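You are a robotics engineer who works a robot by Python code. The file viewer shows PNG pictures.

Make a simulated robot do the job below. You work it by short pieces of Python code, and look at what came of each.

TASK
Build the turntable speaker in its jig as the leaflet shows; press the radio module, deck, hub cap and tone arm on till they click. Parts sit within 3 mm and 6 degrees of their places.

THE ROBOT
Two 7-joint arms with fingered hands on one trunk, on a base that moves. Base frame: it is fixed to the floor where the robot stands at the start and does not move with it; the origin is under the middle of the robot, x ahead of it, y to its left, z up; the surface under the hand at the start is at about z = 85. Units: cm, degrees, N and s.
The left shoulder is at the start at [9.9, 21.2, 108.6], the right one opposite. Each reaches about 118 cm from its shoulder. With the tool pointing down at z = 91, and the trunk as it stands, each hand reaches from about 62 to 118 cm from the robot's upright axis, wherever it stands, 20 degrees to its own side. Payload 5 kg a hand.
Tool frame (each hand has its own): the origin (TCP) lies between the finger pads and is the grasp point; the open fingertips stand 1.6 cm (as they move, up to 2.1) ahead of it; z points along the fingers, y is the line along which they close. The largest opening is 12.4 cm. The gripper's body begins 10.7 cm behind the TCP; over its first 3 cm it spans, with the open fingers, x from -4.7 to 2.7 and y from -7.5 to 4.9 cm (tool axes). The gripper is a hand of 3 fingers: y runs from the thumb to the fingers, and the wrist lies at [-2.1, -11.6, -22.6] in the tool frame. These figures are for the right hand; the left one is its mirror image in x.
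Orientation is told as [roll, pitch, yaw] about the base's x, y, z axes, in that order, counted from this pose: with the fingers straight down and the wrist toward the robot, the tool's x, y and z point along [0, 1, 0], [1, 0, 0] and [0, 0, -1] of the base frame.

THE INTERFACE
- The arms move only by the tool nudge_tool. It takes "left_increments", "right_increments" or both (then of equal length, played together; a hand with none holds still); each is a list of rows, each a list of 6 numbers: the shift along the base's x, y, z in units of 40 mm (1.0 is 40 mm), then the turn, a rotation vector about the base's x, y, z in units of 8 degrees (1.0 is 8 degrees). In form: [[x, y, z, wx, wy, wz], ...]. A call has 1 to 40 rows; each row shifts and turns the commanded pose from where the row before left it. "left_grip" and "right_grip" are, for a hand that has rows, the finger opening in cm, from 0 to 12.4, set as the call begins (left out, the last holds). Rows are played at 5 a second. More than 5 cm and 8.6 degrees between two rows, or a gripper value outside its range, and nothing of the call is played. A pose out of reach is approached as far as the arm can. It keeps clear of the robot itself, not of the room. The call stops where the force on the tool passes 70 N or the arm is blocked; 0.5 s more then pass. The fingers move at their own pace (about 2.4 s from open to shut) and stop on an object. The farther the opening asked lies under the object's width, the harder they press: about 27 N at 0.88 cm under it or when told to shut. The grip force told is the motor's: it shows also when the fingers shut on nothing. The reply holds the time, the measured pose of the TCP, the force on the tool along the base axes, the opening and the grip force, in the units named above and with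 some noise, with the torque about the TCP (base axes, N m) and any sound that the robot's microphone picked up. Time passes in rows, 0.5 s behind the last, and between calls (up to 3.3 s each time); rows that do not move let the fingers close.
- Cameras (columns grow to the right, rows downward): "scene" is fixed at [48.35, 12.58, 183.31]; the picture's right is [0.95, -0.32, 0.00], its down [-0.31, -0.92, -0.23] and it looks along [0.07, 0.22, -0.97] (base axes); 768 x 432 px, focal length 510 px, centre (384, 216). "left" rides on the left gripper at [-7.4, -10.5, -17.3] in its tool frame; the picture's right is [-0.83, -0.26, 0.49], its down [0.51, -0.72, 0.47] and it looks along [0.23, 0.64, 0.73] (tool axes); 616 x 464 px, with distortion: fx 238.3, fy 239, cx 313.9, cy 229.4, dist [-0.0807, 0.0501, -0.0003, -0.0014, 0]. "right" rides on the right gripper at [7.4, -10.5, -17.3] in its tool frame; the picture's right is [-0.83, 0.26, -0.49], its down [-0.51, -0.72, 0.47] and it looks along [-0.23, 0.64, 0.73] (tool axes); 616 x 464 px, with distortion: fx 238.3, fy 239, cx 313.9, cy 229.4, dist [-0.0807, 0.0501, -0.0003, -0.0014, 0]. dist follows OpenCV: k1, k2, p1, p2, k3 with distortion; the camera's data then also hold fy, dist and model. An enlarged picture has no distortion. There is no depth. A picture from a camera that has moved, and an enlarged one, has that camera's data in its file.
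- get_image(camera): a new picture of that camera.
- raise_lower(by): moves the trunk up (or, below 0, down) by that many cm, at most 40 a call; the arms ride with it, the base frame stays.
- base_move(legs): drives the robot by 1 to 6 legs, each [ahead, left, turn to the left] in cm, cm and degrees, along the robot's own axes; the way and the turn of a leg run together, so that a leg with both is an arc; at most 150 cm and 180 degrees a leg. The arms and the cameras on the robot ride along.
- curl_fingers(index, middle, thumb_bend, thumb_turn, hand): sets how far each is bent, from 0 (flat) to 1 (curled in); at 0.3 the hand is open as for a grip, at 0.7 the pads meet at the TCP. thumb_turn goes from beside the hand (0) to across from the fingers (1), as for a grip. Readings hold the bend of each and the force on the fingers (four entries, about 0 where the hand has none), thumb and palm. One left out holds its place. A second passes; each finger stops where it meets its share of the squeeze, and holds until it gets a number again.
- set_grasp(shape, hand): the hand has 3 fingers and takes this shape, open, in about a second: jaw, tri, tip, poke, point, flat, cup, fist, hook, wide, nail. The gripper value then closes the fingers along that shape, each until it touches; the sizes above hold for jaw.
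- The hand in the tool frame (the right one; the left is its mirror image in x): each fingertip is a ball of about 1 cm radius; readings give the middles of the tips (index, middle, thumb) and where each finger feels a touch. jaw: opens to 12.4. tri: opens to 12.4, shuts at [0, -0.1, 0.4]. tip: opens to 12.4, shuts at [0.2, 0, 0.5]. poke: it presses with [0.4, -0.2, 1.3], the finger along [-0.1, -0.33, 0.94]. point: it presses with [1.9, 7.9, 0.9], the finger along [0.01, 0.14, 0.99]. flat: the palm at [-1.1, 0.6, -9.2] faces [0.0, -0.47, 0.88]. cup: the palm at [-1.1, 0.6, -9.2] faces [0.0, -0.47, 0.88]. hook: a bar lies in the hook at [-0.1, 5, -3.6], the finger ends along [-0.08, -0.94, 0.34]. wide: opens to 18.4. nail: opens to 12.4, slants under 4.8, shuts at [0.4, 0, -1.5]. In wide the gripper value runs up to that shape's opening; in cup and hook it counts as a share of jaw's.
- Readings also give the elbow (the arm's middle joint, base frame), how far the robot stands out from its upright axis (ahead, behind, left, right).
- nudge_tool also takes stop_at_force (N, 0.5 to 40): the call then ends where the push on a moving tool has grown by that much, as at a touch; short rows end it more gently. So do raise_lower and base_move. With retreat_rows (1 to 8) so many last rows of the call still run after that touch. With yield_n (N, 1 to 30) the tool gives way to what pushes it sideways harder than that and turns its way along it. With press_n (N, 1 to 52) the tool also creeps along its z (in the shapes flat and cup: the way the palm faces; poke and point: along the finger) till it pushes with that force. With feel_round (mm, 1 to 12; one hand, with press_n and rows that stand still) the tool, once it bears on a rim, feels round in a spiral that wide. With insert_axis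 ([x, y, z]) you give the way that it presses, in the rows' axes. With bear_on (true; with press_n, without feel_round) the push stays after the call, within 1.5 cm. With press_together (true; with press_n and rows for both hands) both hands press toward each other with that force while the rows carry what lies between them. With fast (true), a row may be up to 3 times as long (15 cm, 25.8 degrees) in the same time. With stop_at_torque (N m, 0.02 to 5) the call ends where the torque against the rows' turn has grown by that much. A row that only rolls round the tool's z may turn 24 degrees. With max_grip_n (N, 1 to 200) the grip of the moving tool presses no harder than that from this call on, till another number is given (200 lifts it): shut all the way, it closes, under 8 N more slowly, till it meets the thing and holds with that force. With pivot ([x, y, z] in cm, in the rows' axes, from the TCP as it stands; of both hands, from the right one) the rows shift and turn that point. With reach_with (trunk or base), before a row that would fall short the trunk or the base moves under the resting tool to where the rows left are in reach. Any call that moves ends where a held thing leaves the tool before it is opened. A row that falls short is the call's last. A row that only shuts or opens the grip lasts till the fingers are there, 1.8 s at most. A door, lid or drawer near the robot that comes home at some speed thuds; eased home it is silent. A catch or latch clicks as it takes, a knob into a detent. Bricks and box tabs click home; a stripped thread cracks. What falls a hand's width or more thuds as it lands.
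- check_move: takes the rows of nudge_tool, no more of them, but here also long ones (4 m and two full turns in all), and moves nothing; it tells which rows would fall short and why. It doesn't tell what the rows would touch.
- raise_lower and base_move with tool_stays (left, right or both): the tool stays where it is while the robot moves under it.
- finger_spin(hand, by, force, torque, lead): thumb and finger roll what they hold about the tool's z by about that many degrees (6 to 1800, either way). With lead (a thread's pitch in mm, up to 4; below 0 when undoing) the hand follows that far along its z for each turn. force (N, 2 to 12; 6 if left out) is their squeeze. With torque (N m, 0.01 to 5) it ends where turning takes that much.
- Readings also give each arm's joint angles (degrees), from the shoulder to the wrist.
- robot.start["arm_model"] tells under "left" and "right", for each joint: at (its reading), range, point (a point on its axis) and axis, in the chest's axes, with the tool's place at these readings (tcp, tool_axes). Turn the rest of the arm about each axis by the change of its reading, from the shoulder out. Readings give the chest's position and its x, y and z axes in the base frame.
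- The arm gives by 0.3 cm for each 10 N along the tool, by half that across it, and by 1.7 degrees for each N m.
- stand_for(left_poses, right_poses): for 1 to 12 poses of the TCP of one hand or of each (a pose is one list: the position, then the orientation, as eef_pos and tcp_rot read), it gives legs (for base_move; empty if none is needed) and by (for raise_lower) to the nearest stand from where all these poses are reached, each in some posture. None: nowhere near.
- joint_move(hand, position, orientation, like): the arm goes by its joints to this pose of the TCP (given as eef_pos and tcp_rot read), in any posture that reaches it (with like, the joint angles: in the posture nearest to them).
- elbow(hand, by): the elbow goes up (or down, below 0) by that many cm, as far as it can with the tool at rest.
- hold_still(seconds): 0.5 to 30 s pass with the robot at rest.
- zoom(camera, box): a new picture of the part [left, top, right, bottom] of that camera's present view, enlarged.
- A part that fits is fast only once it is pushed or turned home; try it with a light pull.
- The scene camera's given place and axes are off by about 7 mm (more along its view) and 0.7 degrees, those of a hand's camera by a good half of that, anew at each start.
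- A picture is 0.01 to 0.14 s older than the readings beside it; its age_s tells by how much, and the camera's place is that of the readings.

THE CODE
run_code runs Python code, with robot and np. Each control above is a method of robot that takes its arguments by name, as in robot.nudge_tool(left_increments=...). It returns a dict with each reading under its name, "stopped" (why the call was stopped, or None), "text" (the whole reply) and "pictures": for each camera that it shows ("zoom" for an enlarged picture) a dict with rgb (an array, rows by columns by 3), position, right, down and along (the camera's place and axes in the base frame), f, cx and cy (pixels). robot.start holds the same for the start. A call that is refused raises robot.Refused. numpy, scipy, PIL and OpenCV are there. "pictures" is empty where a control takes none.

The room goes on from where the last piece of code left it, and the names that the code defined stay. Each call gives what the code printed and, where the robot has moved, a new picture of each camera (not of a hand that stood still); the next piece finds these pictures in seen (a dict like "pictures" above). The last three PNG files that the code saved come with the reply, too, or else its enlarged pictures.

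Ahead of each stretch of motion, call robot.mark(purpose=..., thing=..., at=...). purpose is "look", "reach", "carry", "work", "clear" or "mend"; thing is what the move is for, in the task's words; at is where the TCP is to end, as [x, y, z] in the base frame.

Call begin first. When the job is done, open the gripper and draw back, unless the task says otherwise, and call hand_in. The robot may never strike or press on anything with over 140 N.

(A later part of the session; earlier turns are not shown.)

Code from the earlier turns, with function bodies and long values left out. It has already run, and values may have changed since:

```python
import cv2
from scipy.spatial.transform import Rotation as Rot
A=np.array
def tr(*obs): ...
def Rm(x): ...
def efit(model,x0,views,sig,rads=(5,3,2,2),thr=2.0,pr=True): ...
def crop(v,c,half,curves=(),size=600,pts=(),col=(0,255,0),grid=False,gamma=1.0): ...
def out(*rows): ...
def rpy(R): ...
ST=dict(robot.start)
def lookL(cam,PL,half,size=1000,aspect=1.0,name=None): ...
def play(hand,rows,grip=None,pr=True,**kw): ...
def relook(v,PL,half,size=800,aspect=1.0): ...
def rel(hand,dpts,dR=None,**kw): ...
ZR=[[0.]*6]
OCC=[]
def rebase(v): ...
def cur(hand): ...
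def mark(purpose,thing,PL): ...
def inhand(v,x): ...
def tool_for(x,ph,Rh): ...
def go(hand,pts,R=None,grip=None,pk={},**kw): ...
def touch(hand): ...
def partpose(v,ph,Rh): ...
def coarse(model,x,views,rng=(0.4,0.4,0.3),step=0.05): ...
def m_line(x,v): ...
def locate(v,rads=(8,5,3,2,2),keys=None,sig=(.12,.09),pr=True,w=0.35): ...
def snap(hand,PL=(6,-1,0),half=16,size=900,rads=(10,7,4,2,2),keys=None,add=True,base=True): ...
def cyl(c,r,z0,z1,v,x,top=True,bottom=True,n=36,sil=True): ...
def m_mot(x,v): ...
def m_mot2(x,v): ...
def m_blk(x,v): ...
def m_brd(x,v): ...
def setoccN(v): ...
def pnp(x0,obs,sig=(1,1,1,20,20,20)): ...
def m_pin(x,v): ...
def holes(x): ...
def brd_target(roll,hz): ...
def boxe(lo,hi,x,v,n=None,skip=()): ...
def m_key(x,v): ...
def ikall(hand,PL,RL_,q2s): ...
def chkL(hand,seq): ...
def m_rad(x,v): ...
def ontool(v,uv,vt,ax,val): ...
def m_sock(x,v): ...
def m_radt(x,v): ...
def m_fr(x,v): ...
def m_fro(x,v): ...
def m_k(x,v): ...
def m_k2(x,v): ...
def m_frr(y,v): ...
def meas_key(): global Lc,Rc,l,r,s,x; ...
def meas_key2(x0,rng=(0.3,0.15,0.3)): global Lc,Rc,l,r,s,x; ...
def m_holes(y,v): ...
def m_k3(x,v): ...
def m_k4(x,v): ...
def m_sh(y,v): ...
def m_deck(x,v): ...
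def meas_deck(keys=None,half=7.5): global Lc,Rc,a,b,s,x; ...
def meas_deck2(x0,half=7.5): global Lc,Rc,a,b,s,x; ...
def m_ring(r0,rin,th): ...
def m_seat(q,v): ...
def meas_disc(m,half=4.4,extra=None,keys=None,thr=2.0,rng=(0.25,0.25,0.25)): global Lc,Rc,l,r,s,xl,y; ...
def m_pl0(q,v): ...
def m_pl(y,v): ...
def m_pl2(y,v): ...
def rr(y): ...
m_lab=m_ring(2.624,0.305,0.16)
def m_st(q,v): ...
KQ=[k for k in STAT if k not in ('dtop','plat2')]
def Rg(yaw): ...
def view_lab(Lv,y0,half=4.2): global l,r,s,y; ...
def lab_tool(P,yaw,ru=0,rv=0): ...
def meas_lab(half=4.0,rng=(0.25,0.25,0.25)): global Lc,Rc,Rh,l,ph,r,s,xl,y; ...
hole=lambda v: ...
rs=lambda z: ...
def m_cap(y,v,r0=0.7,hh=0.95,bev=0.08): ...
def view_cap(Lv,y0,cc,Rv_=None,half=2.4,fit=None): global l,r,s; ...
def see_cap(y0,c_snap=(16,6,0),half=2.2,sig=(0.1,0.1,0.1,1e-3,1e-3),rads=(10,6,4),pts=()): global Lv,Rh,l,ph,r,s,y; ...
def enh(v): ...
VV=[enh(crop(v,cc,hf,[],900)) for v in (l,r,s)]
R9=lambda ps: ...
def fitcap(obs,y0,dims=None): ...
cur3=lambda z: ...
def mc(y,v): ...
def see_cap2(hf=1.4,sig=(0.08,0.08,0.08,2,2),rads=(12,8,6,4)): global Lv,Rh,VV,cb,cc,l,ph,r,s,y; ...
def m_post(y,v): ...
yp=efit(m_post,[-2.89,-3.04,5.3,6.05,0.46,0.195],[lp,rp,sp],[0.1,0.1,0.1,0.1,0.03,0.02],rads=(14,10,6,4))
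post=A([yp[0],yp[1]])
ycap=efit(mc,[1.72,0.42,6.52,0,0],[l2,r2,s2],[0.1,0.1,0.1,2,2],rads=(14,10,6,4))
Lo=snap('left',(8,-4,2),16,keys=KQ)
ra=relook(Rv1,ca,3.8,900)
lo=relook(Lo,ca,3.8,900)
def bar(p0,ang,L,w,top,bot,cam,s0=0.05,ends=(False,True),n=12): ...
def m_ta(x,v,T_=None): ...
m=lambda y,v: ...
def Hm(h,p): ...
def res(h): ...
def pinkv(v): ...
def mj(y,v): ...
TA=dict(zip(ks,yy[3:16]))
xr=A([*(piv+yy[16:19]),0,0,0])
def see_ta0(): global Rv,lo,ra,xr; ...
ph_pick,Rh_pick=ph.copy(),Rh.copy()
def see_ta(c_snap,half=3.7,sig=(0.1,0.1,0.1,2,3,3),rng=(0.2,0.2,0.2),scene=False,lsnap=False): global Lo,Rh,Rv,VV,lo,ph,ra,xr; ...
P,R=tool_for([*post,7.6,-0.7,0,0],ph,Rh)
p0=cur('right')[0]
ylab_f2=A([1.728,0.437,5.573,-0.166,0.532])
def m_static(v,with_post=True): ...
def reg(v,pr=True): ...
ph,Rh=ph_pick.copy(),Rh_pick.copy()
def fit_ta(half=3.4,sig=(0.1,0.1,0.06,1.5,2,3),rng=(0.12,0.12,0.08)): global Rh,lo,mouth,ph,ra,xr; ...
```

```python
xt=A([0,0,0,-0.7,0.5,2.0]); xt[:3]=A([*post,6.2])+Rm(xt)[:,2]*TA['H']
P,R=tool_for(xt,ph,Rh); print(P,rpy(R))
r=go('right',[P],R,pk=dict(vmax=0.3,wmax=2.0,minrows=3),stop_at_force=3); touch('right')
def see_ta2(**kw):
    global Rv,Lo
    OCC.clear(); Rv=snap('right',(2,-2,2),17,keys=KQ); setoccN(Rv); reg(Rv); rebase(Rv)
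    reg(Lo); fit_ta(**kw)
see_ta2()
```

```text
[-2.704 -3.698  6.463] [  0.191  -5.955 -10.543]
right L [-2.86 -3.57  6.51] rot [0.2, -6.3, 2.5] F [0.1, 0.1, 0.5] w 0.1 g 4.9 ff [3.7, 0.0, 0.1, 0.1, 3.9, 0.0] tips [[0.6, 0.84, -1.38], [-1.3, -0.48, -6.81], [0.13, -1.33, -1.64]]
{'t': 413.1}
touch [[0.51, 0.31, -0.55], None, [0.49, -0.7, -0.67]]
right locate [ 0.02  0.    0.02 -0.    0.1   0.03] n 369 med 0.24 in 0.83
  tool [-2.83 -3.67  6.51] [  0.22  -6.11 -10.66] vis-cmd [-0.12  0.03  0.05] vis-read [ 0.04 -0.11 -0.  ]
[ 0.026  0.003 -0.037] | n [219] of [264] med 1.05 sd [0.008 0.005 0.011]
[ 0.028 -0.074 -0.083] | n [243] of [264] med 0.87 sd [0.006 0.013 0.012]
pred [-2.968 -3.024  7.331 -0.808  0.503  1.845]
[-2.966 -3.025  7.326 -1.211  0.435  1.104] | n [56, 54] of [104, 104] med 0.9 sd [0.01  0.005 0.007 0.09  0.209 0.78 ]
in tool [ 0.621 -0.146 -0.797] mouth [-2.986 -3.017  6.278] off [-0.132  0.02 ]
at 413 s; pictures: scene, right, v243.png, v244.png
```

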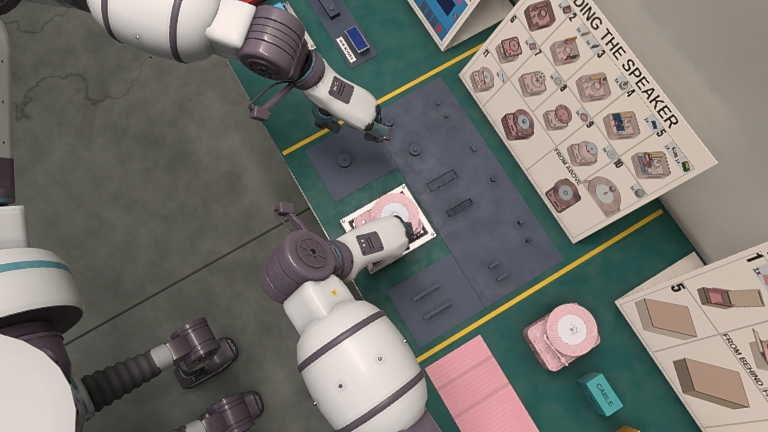

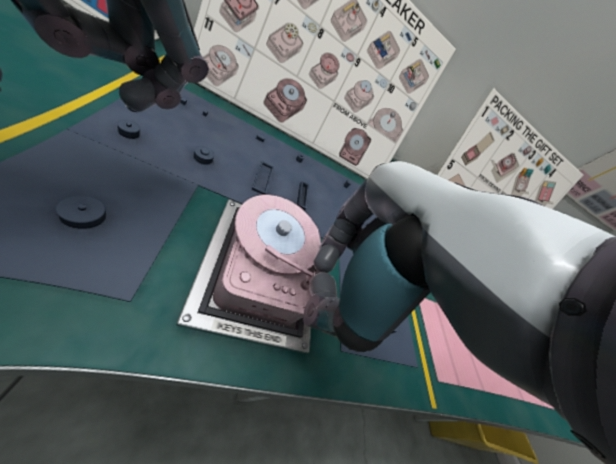

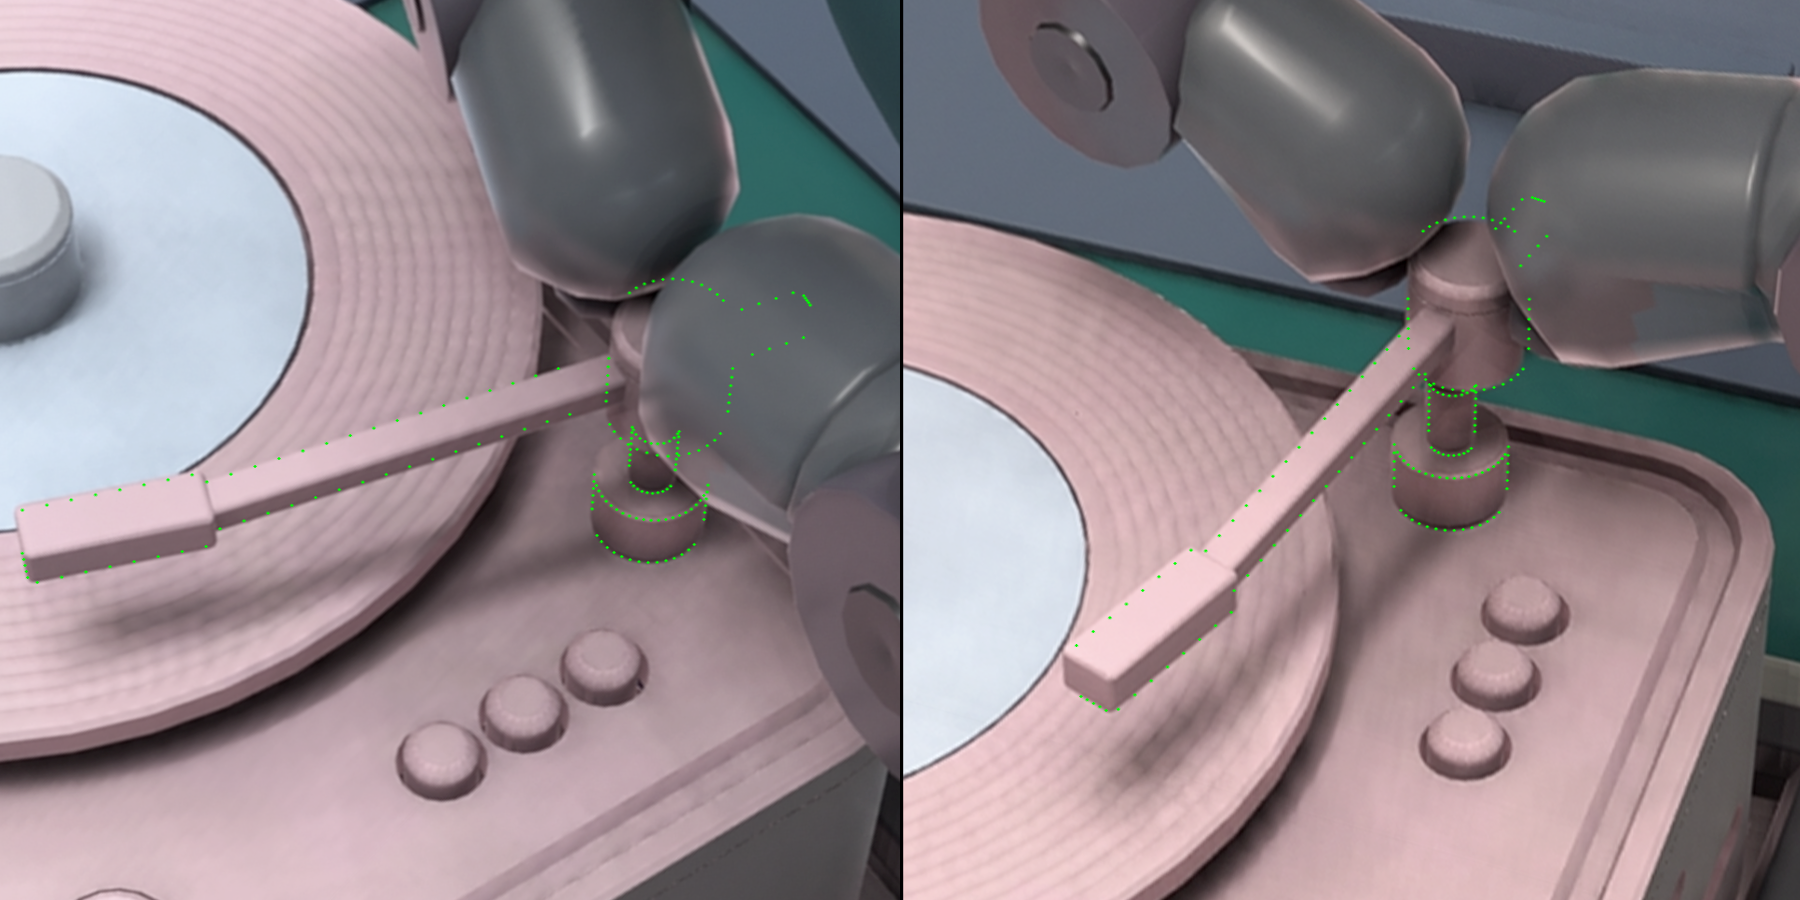

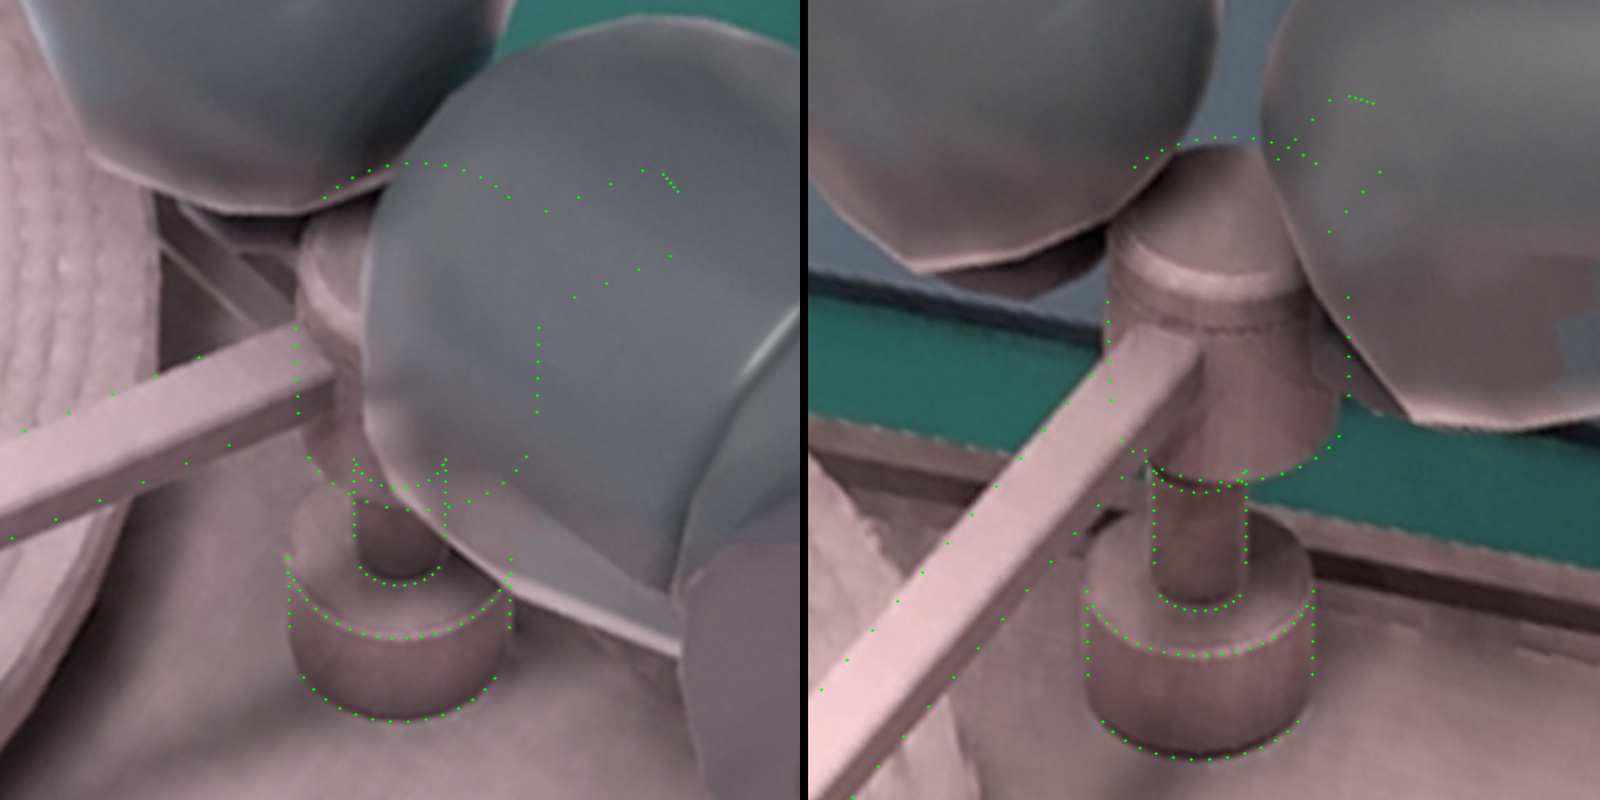

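```python
d=A([0.105,-0.02,0])
r=play('right',rel('right',[d+A([0,0,-0.05]),d+A([0,0,-0.68])],vmax=0.15,minrows=3,blend=0.04),stop_at_force=2.5); touch('right')
see_ta2()
```

```text
right L [-2.62 -3.59  5.67] rot [0.2, -6.3, 2.5] F [-1.1, 1.1, -0.6] w 0.11 g 5.3 ff [3.8, 0.0, 0.0, 0.0, 4.4, 0.1] tips [[0.6, 0.84, -1.38], [-1.3, -0.48, -6.81], [0.27, -1.33, -1.7]]
{'t': 415.0}
touch [[0.51, 0.34, -0.61], None, [0.52, -0.7, -0.56]]
right locate [-0.05 -0.04  0.08  0.07  0.06 -0.13] n 362 med 0.27 in 0.84
  tool [-2.69 -3.71  5.74] [  0.12  -6.29 -10.64] vis-cmd [ 0.06 -0.01 -0.13] vis-read [-0.07 -0.12  0.07]
[ 0.024  0.004 -0.035] | n [176] of [264] med 0.7 sd [0.008 0.005 0.009]
[ 0.006 -0.002 -0.006] | n [196] of [264] med 0.71 sd [0.005 0.011 0.011]
pred [-2.827 -3.062  6.553 -1.204  0.299  0.943]
[-2.78  -3.072  6.538 -1.225  0.962  2.484] | n [42, 55] of [104, 104] med 0.84 sd [0.01  0.005 0.006 0.093 0.204 0.818]
in tool [ 0.62  -0.101 -0.777] mouth [-2.826 -3.054  5.491] off [ 0.028 -0.017]
at 415 s; pictures: scene, right, v245.png, v246.png
```

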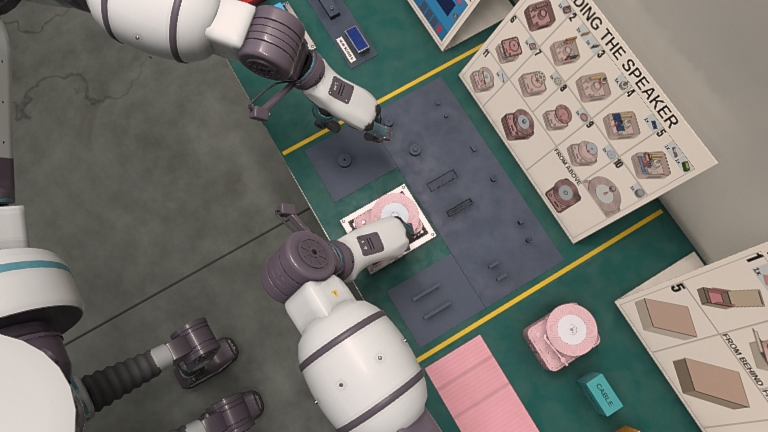

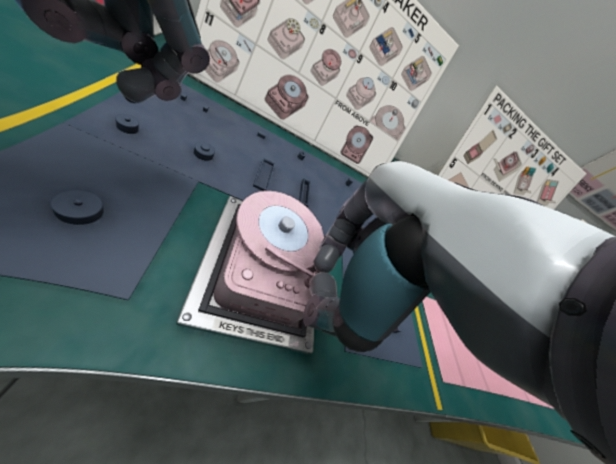

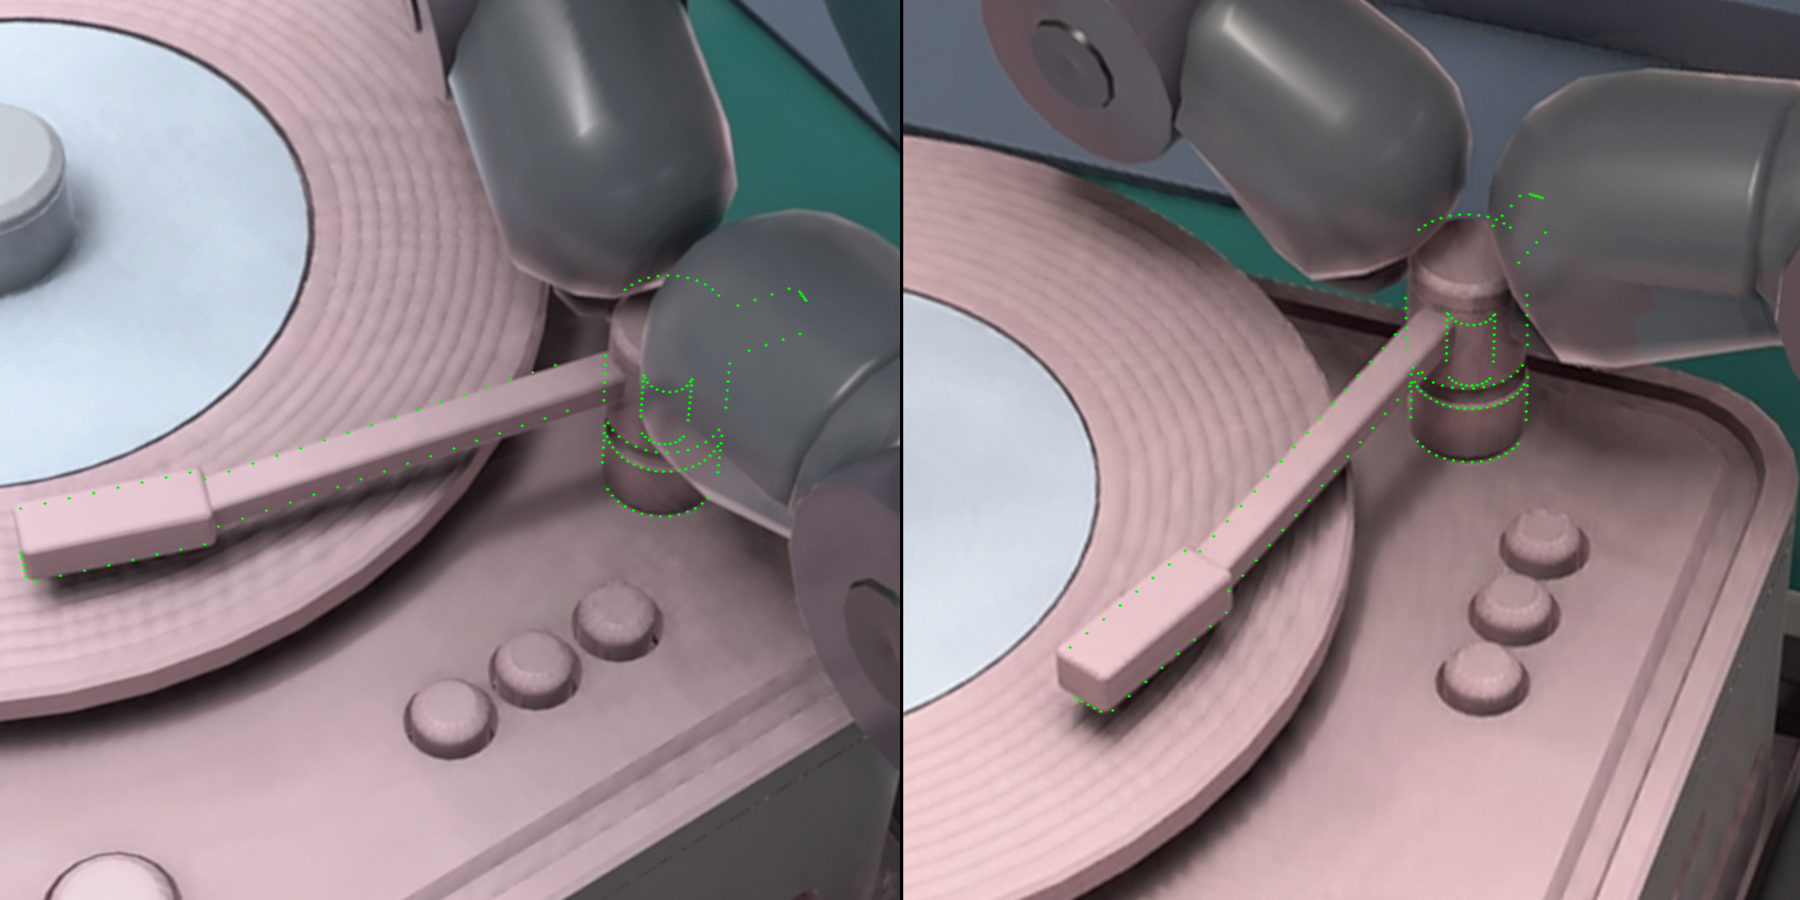

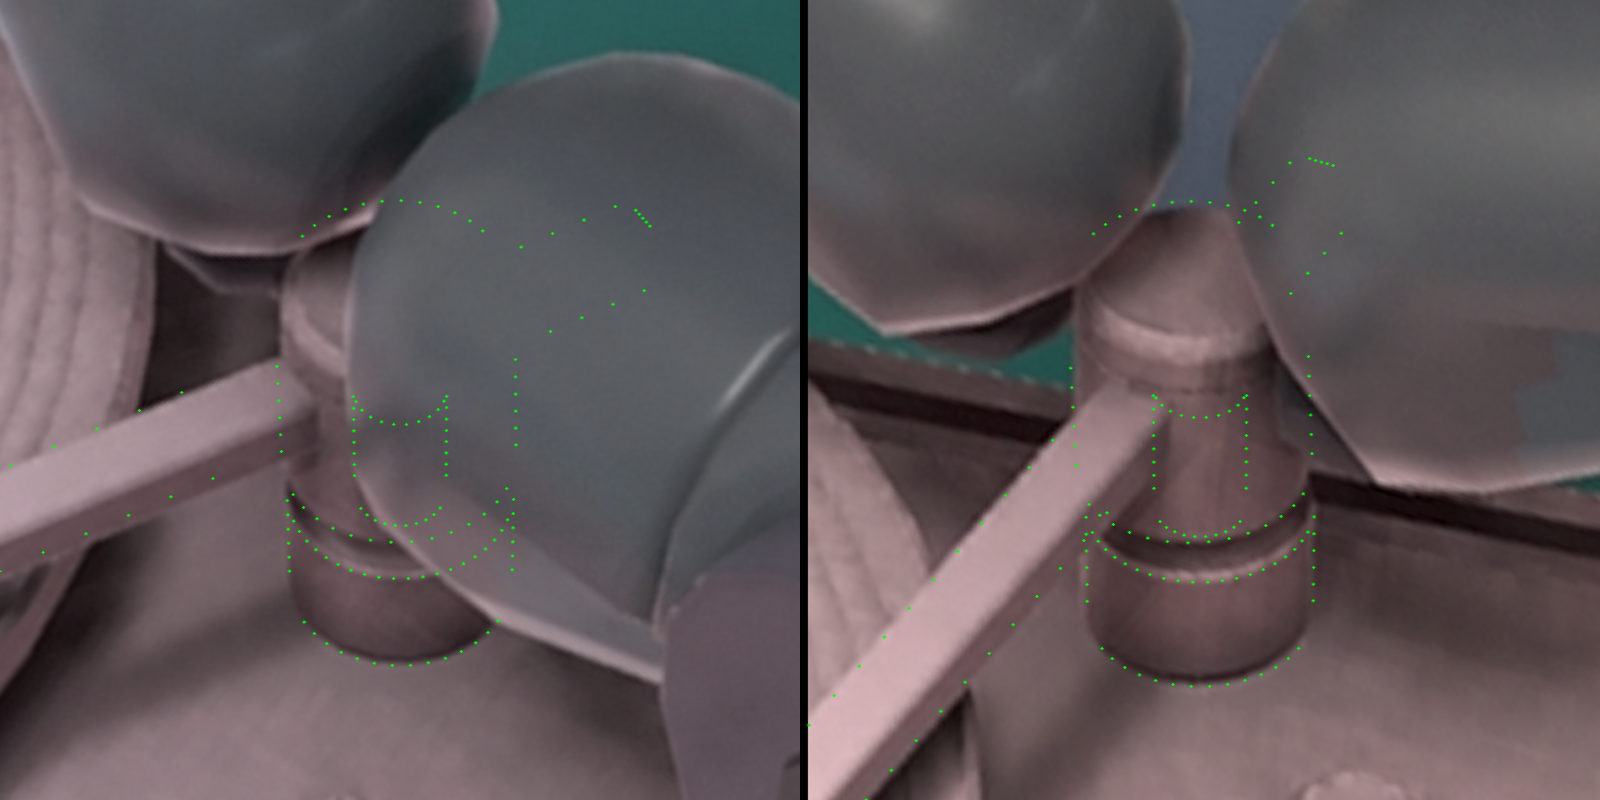

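```python
mark('work','tone arm',(-2.74,-3.71,5.55))
rows=rel('right',[(-0.04,0,-0.72)],vmax=0.12,minrows=6)
r=play('right',rows,grip=0,max_grip_n=9,stop_at_force=9); touch('right'); print(r.get('heard'))
see_ta2(rng=(0.12,0.12,0.18))
```

```text
right L [-2.66 -3.64  5.51] rot [0.3, -6.3, 2.5] F [0.2, -0.4, 2.0] w 0.0 g 9.4 ff [9.1, 0.1, 0.0, 0.1, 8.7, 0.0] tips [[0.6, 0.84, -1.38], [-1.18, -0.28, -7.17], [0.31, -1.36, -1.6]]
{'stopped': "stopped in row 8 (right hand): the force on the tool changed by as much as was asked; the commanded pose now lies on the row's line, as far along as the tool got", 't': 417.0, 'heard': 'snap', 'stopped in row 8 (right hand)': "the force on the tool changed by as much as was asked; the commanded pose now lies on the row's line, as far along as the tool got"}
touch [[0.51, 0.34, -0.6], None, [0.6, -0.64, -0.57]]
snap
right locate [ 0.05  0.01  0.05  0.02  0.11 -0.01] n 360 med 0.22 in 0.85
  tool [-2.72 -3.69  5.63] [  0.19  -6.27 -10.65] vis-cmd [-0.06 -0.04  0.12] vis-read [-0.06 -0.04  0.12]
[ 0.042  0.005 -0.06 ] | n [175] of [264] med 0.84 sd [0.008 0.005 0.009]
[ 0.015  0.03  -0.007] | n [201] of [264] med 0.67 sd [0.005 0.011 0.01 ]
pred [-2.834 -3.05   6.451 -1.225  1.037  2.494]
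[-2.732 -3.093  6.355 -2.589  2.261  9.805] | n [46, 61] of [104, 104] med 1.01 sd [0.012 0.005 0.008 0.145 0.326 1.05 ]
in tool [ 0.596 -0.003 -0.671] mouth [-2.91  -3.052  5.323] off [-0.056 -0.015]
at 417 s; pictures: scene, v247.png, v248.png
```

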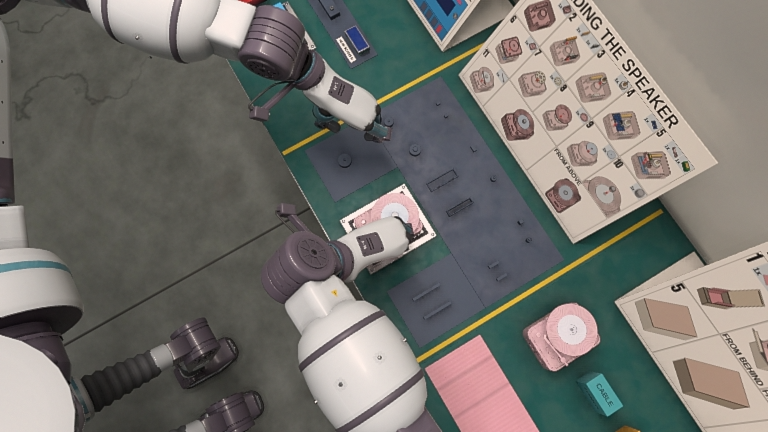

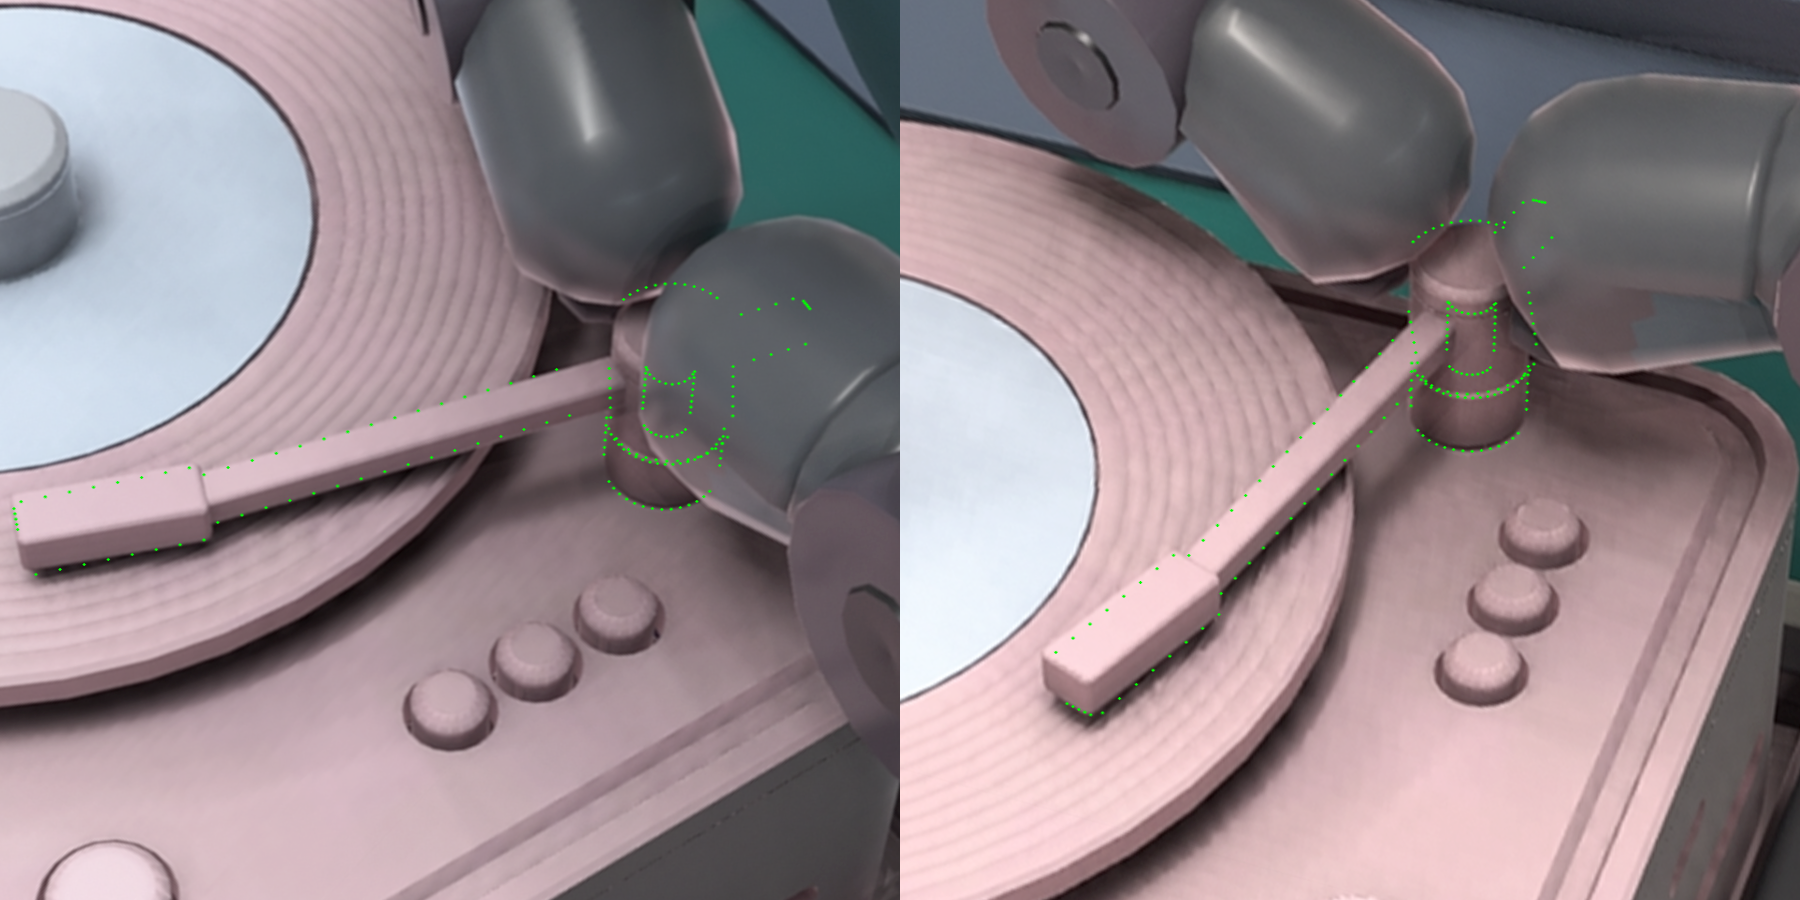

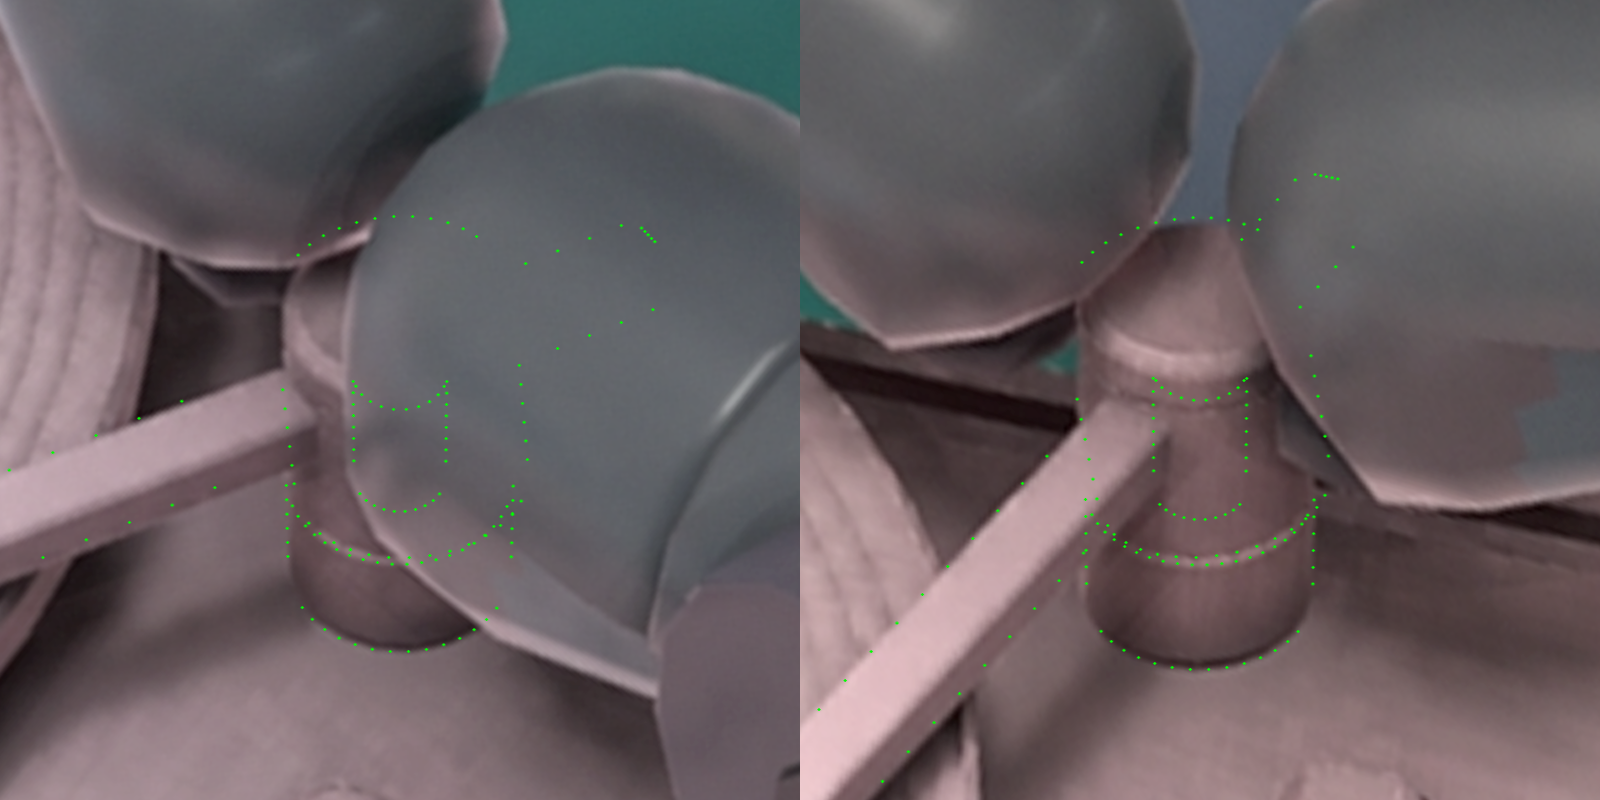

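```python
setoccN(Rv); x1=efit(m_ta,[*post,6.39,-2,0,0],[ra,lo],[0.03,0.03,0.03,2,0.7,0.7],rads=(10,7,5,3)); ph,Rh=inhand(Rv,x1)
c2=A([*post,5.6]); b0=relook(Lo,c2,2.5,800)
r=play('right',rel('right',[(0,0,0.22)],vmax=0.1,minrows=3)+ZR*3,stop_at_force=3.5); touch('right'); print(r.get('heard'))
b1=relook(Lo,c2,2.5,800)
df=np.abs(b0['rgb'].astype(int)-b1['rgb'].astype(int)).sum(2).clip(0,127).astype(np.uint8)*2
out([cv2.resize(b0['rgb'],(660,660)),cv2.resize(b1['rgb'],(660,660)),cv2.resize(np.dstack([df]*3),(660,660))])
```

```text
[-2.712 -3.1    6.33  -2.604  3.155 12.284] | n [49, 63] of [104, 104] med 1.16 sd [0.015 0.006 0.012 0.156 0.346 1.106]
right L [-2.69 -3.61  5.69] rot [0.2, -6.3, 2.6] F [-1.6, -2.0, -0.6] w 0.0 g 9.0 ff [8.0, 0.1, 0.0, 0.0, 9.0, 0.0] tips [[0.6, 0.84, -1.38], [-1.18, -0.28, -7.17], [0.31, -1.36, -1.6]]
{'t': 418.4}
touch [[0.53, 0.29, -0.61], None, [0.52, -0.67, -0.62]]
None
at 418 s; pictures: scene, v249.png
```

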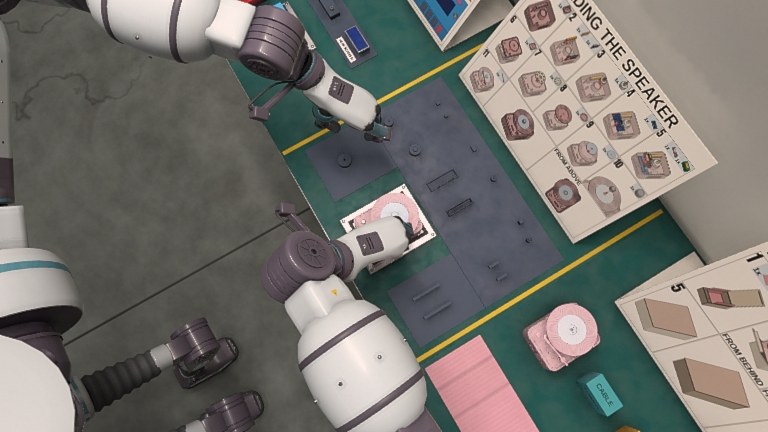

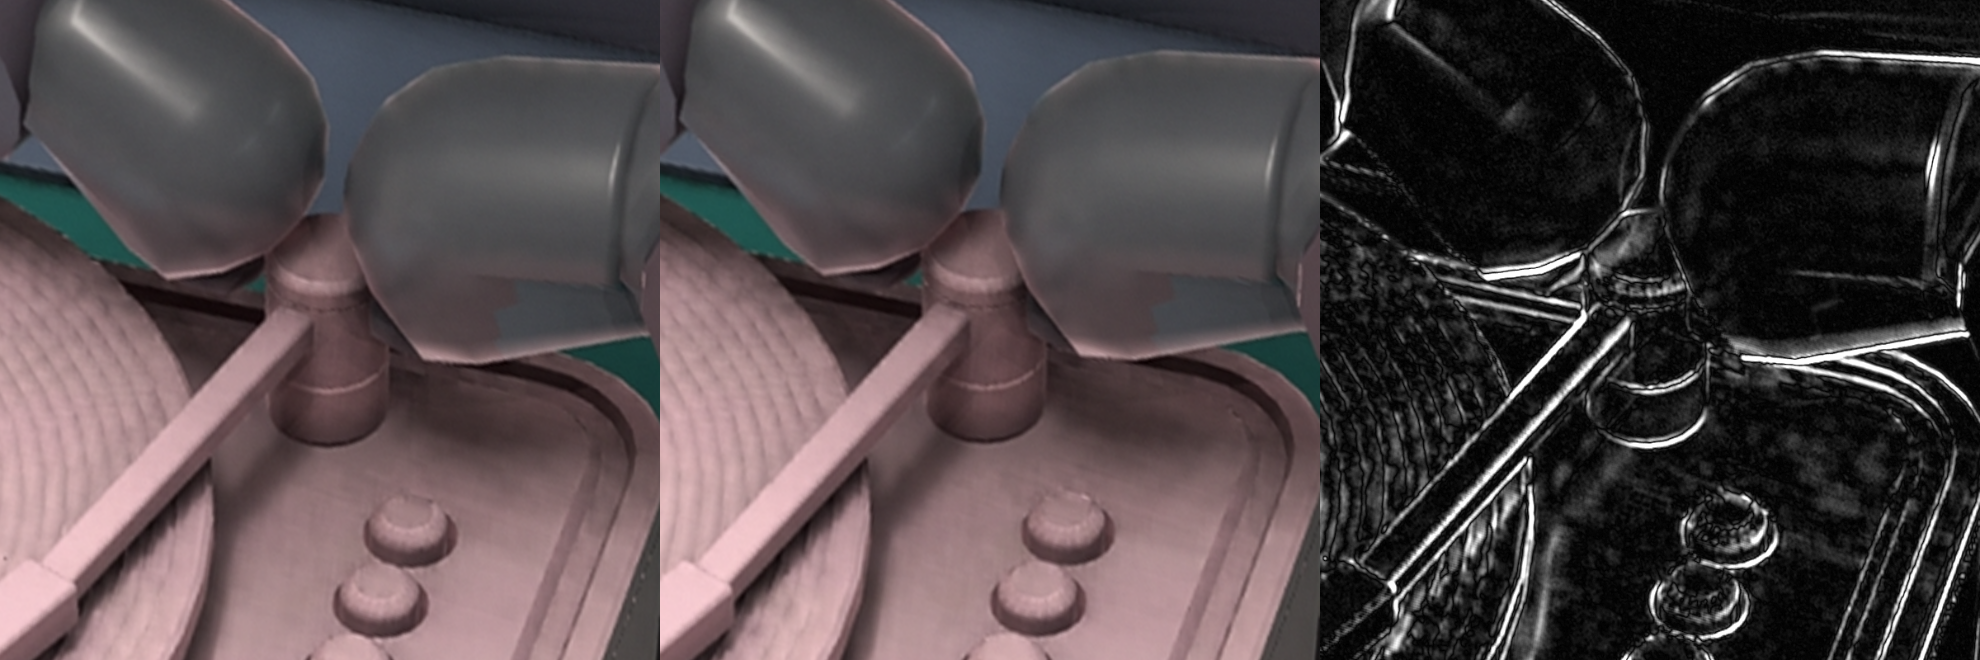

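```python
OCC.clear(); Rv=snap('right',(2,-2,2),17,keys=KQ); setoccN(Rv); reg(Rv); rebase(Rv); reg(Lo)
ch=A([-1.9,1.4,6.0]); a=crop(relook(Rv,ch,1.5,800),ch,1.4,[],800); b=crop(relook(Lo,ch,1.5,800),ch,1.4,[],800); s=crop(lookL('scene',ch,1.5,800),ch,1.4,[],800)
out([a,b],[s])
```

```text
right locate [-0.06 -0.04  0.02  0.01  0.16 -0.07] n 365 med 0.3 in 0.84
  tool [-2.71 -3.62  5.71] [  0.12  -6.3  -10.62] vis-cmd [ 0.05  0.07 -0.19] vis-read [-0.03 -0.01  0.02]
[ 0.108  0.021 -0.084] | n [147] of [264] med 0.7 sd [0.011 0.006 0.012]
[-0.004  0.036  0.073] | n [201] of [264] med 0.92 sd [0.005 0.012 0.011]
at 418 s; pictures: v250.png, v251.png
```

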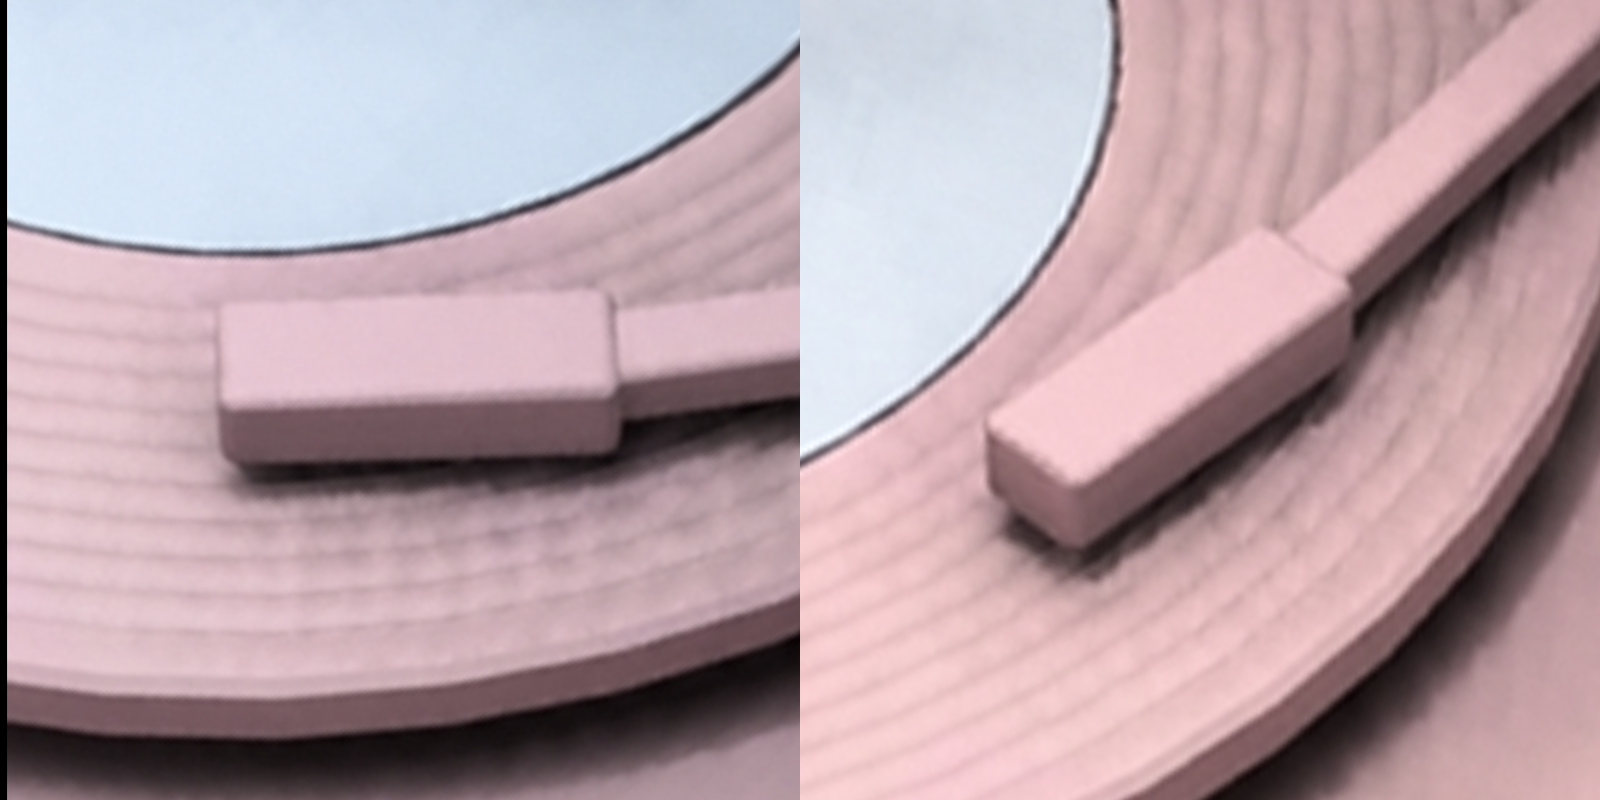

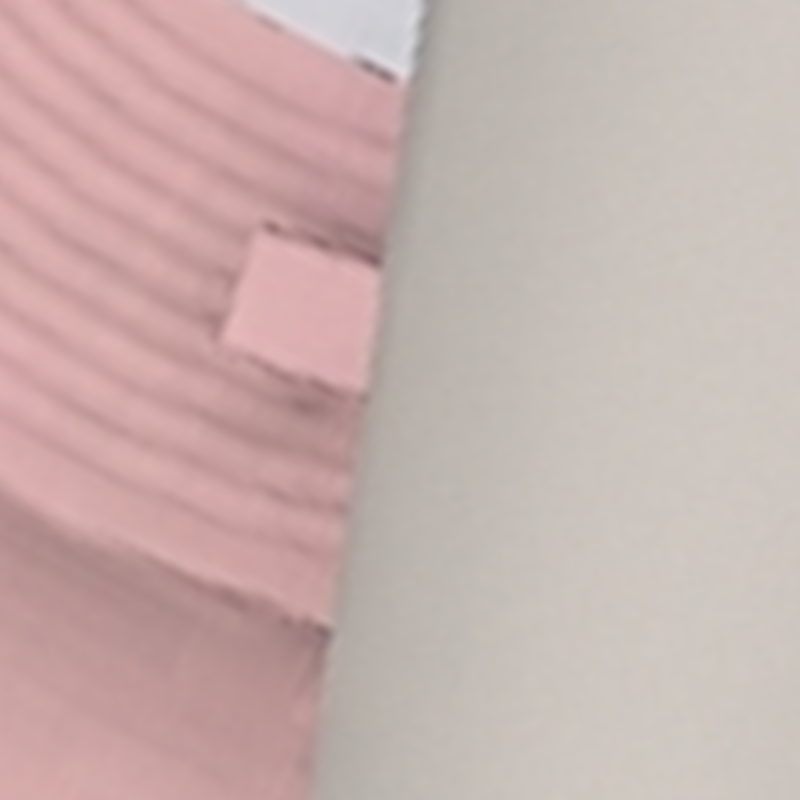

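```python
F=tr((a,(218,302)),(b,(985-800,427)),(s,(258,230))); N=tr((a,(222,405)),(b,(1074-800,486)),(s,(220,340))); print(F,N)
F2=tr((a,(612,290)),(b,(1268-800,229))); N2=tr((a,(616,395)),(b,(1352-800,288))); print(F2,N2)
for p,q in ((F,N),(F2,N2)):
    d=(p[0]+q[0])[:2]/2-post; print(d,np.degrees(np.arctan2(d[0],d[1])))
```

```text
(array([-1.288,  1.863,  6.059]), array([6.7, 3.6, 4.3])) (array([-1.686,  2.007,  6.043]), array([7.1, 2. , 8.7]))
(array([-1.775,  0.533,  6.035]), array([3.3, 3.2])) (array([-2.183,  0.698,  6.025]), array([2.5, 2.4]))
[1.367 4.972] 15.369857421048703
[0.875 3.653] 13.46495202739178
at 418 s; pictures: none, as the robot has not moved
```

```python
p0,R0_=cur('right'); Rz=Rot.from_rotvec([0,0,np.radians(3.4)]).as_matrix(); c0=A([*post,6.0])
P=c0+Rz@(p0-c0)+A([-0.03,-0.025,-0.12])
r=go('right',[P],Rz@R0_,pk=dict(vmax=0.1,wmax=1.2,minrows=3),stop_at_torque=0.05); touch('right'); print(r.get('heard'),ST['right_ft_torque'])
def head_views():
    global Rv,a,b,s
    OCC.clear(); Rv=snap('right',(2,-2,2),17,keys=KQ); setoccN(Rv); reg(Rv); rebase(Rv); reg(Lo)
    a=crop(relook(Rv,ch,1.5,800),ch,1.4,[],800); b=crop(relook(Lo,ch,1.5,800),ch,1.4,[],800); s=crop(lookL('scene',ch,1.5,800),ch,1.4,[],800)
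    out([a,b],[s])
head_views()
```

```text
right L [-2.67 -3.81  5.59] rot [0.2, -6.3, 5.8] F [0.4, -0.3, 0.3] w 0.0 g 9.3 ff [9.2, 0.0, 0.1, 0.1, 7.9, 0.1] tips [[0.6, 0.84, -1.38], [-1.18, -0.28, -7.17], [0.31, -1.36, -1.6]]
{'t': 419.5}
touch [[0.5, 0.29, -0.51], None, [0.57, -0.63, -0.7]]
None [-0.01, 0.0, 0.0]
right locate [ 0.1  -0.03  0.02  0.04  0.04  0.01] n 365 med 0.2 in 0.84
  tool [-2.62 -3.7   5.65] [ 0.14 -6.21 -7.34] vis-cmd [ 0.2  -0.04 -0.02] vis-read [0.05 0.11 0.06]
[ 0.105  0.001 -0.038] | n [166] of [264] med 0.77 sd [0.008 0.005 0.009]
[-0.012 -0.06  -0.076] | n [199] of [264] med 0.7 sd [0.005 0.011 0.01 ]
at 420 s; pictures: scene, right, v252.png, v253.png
```

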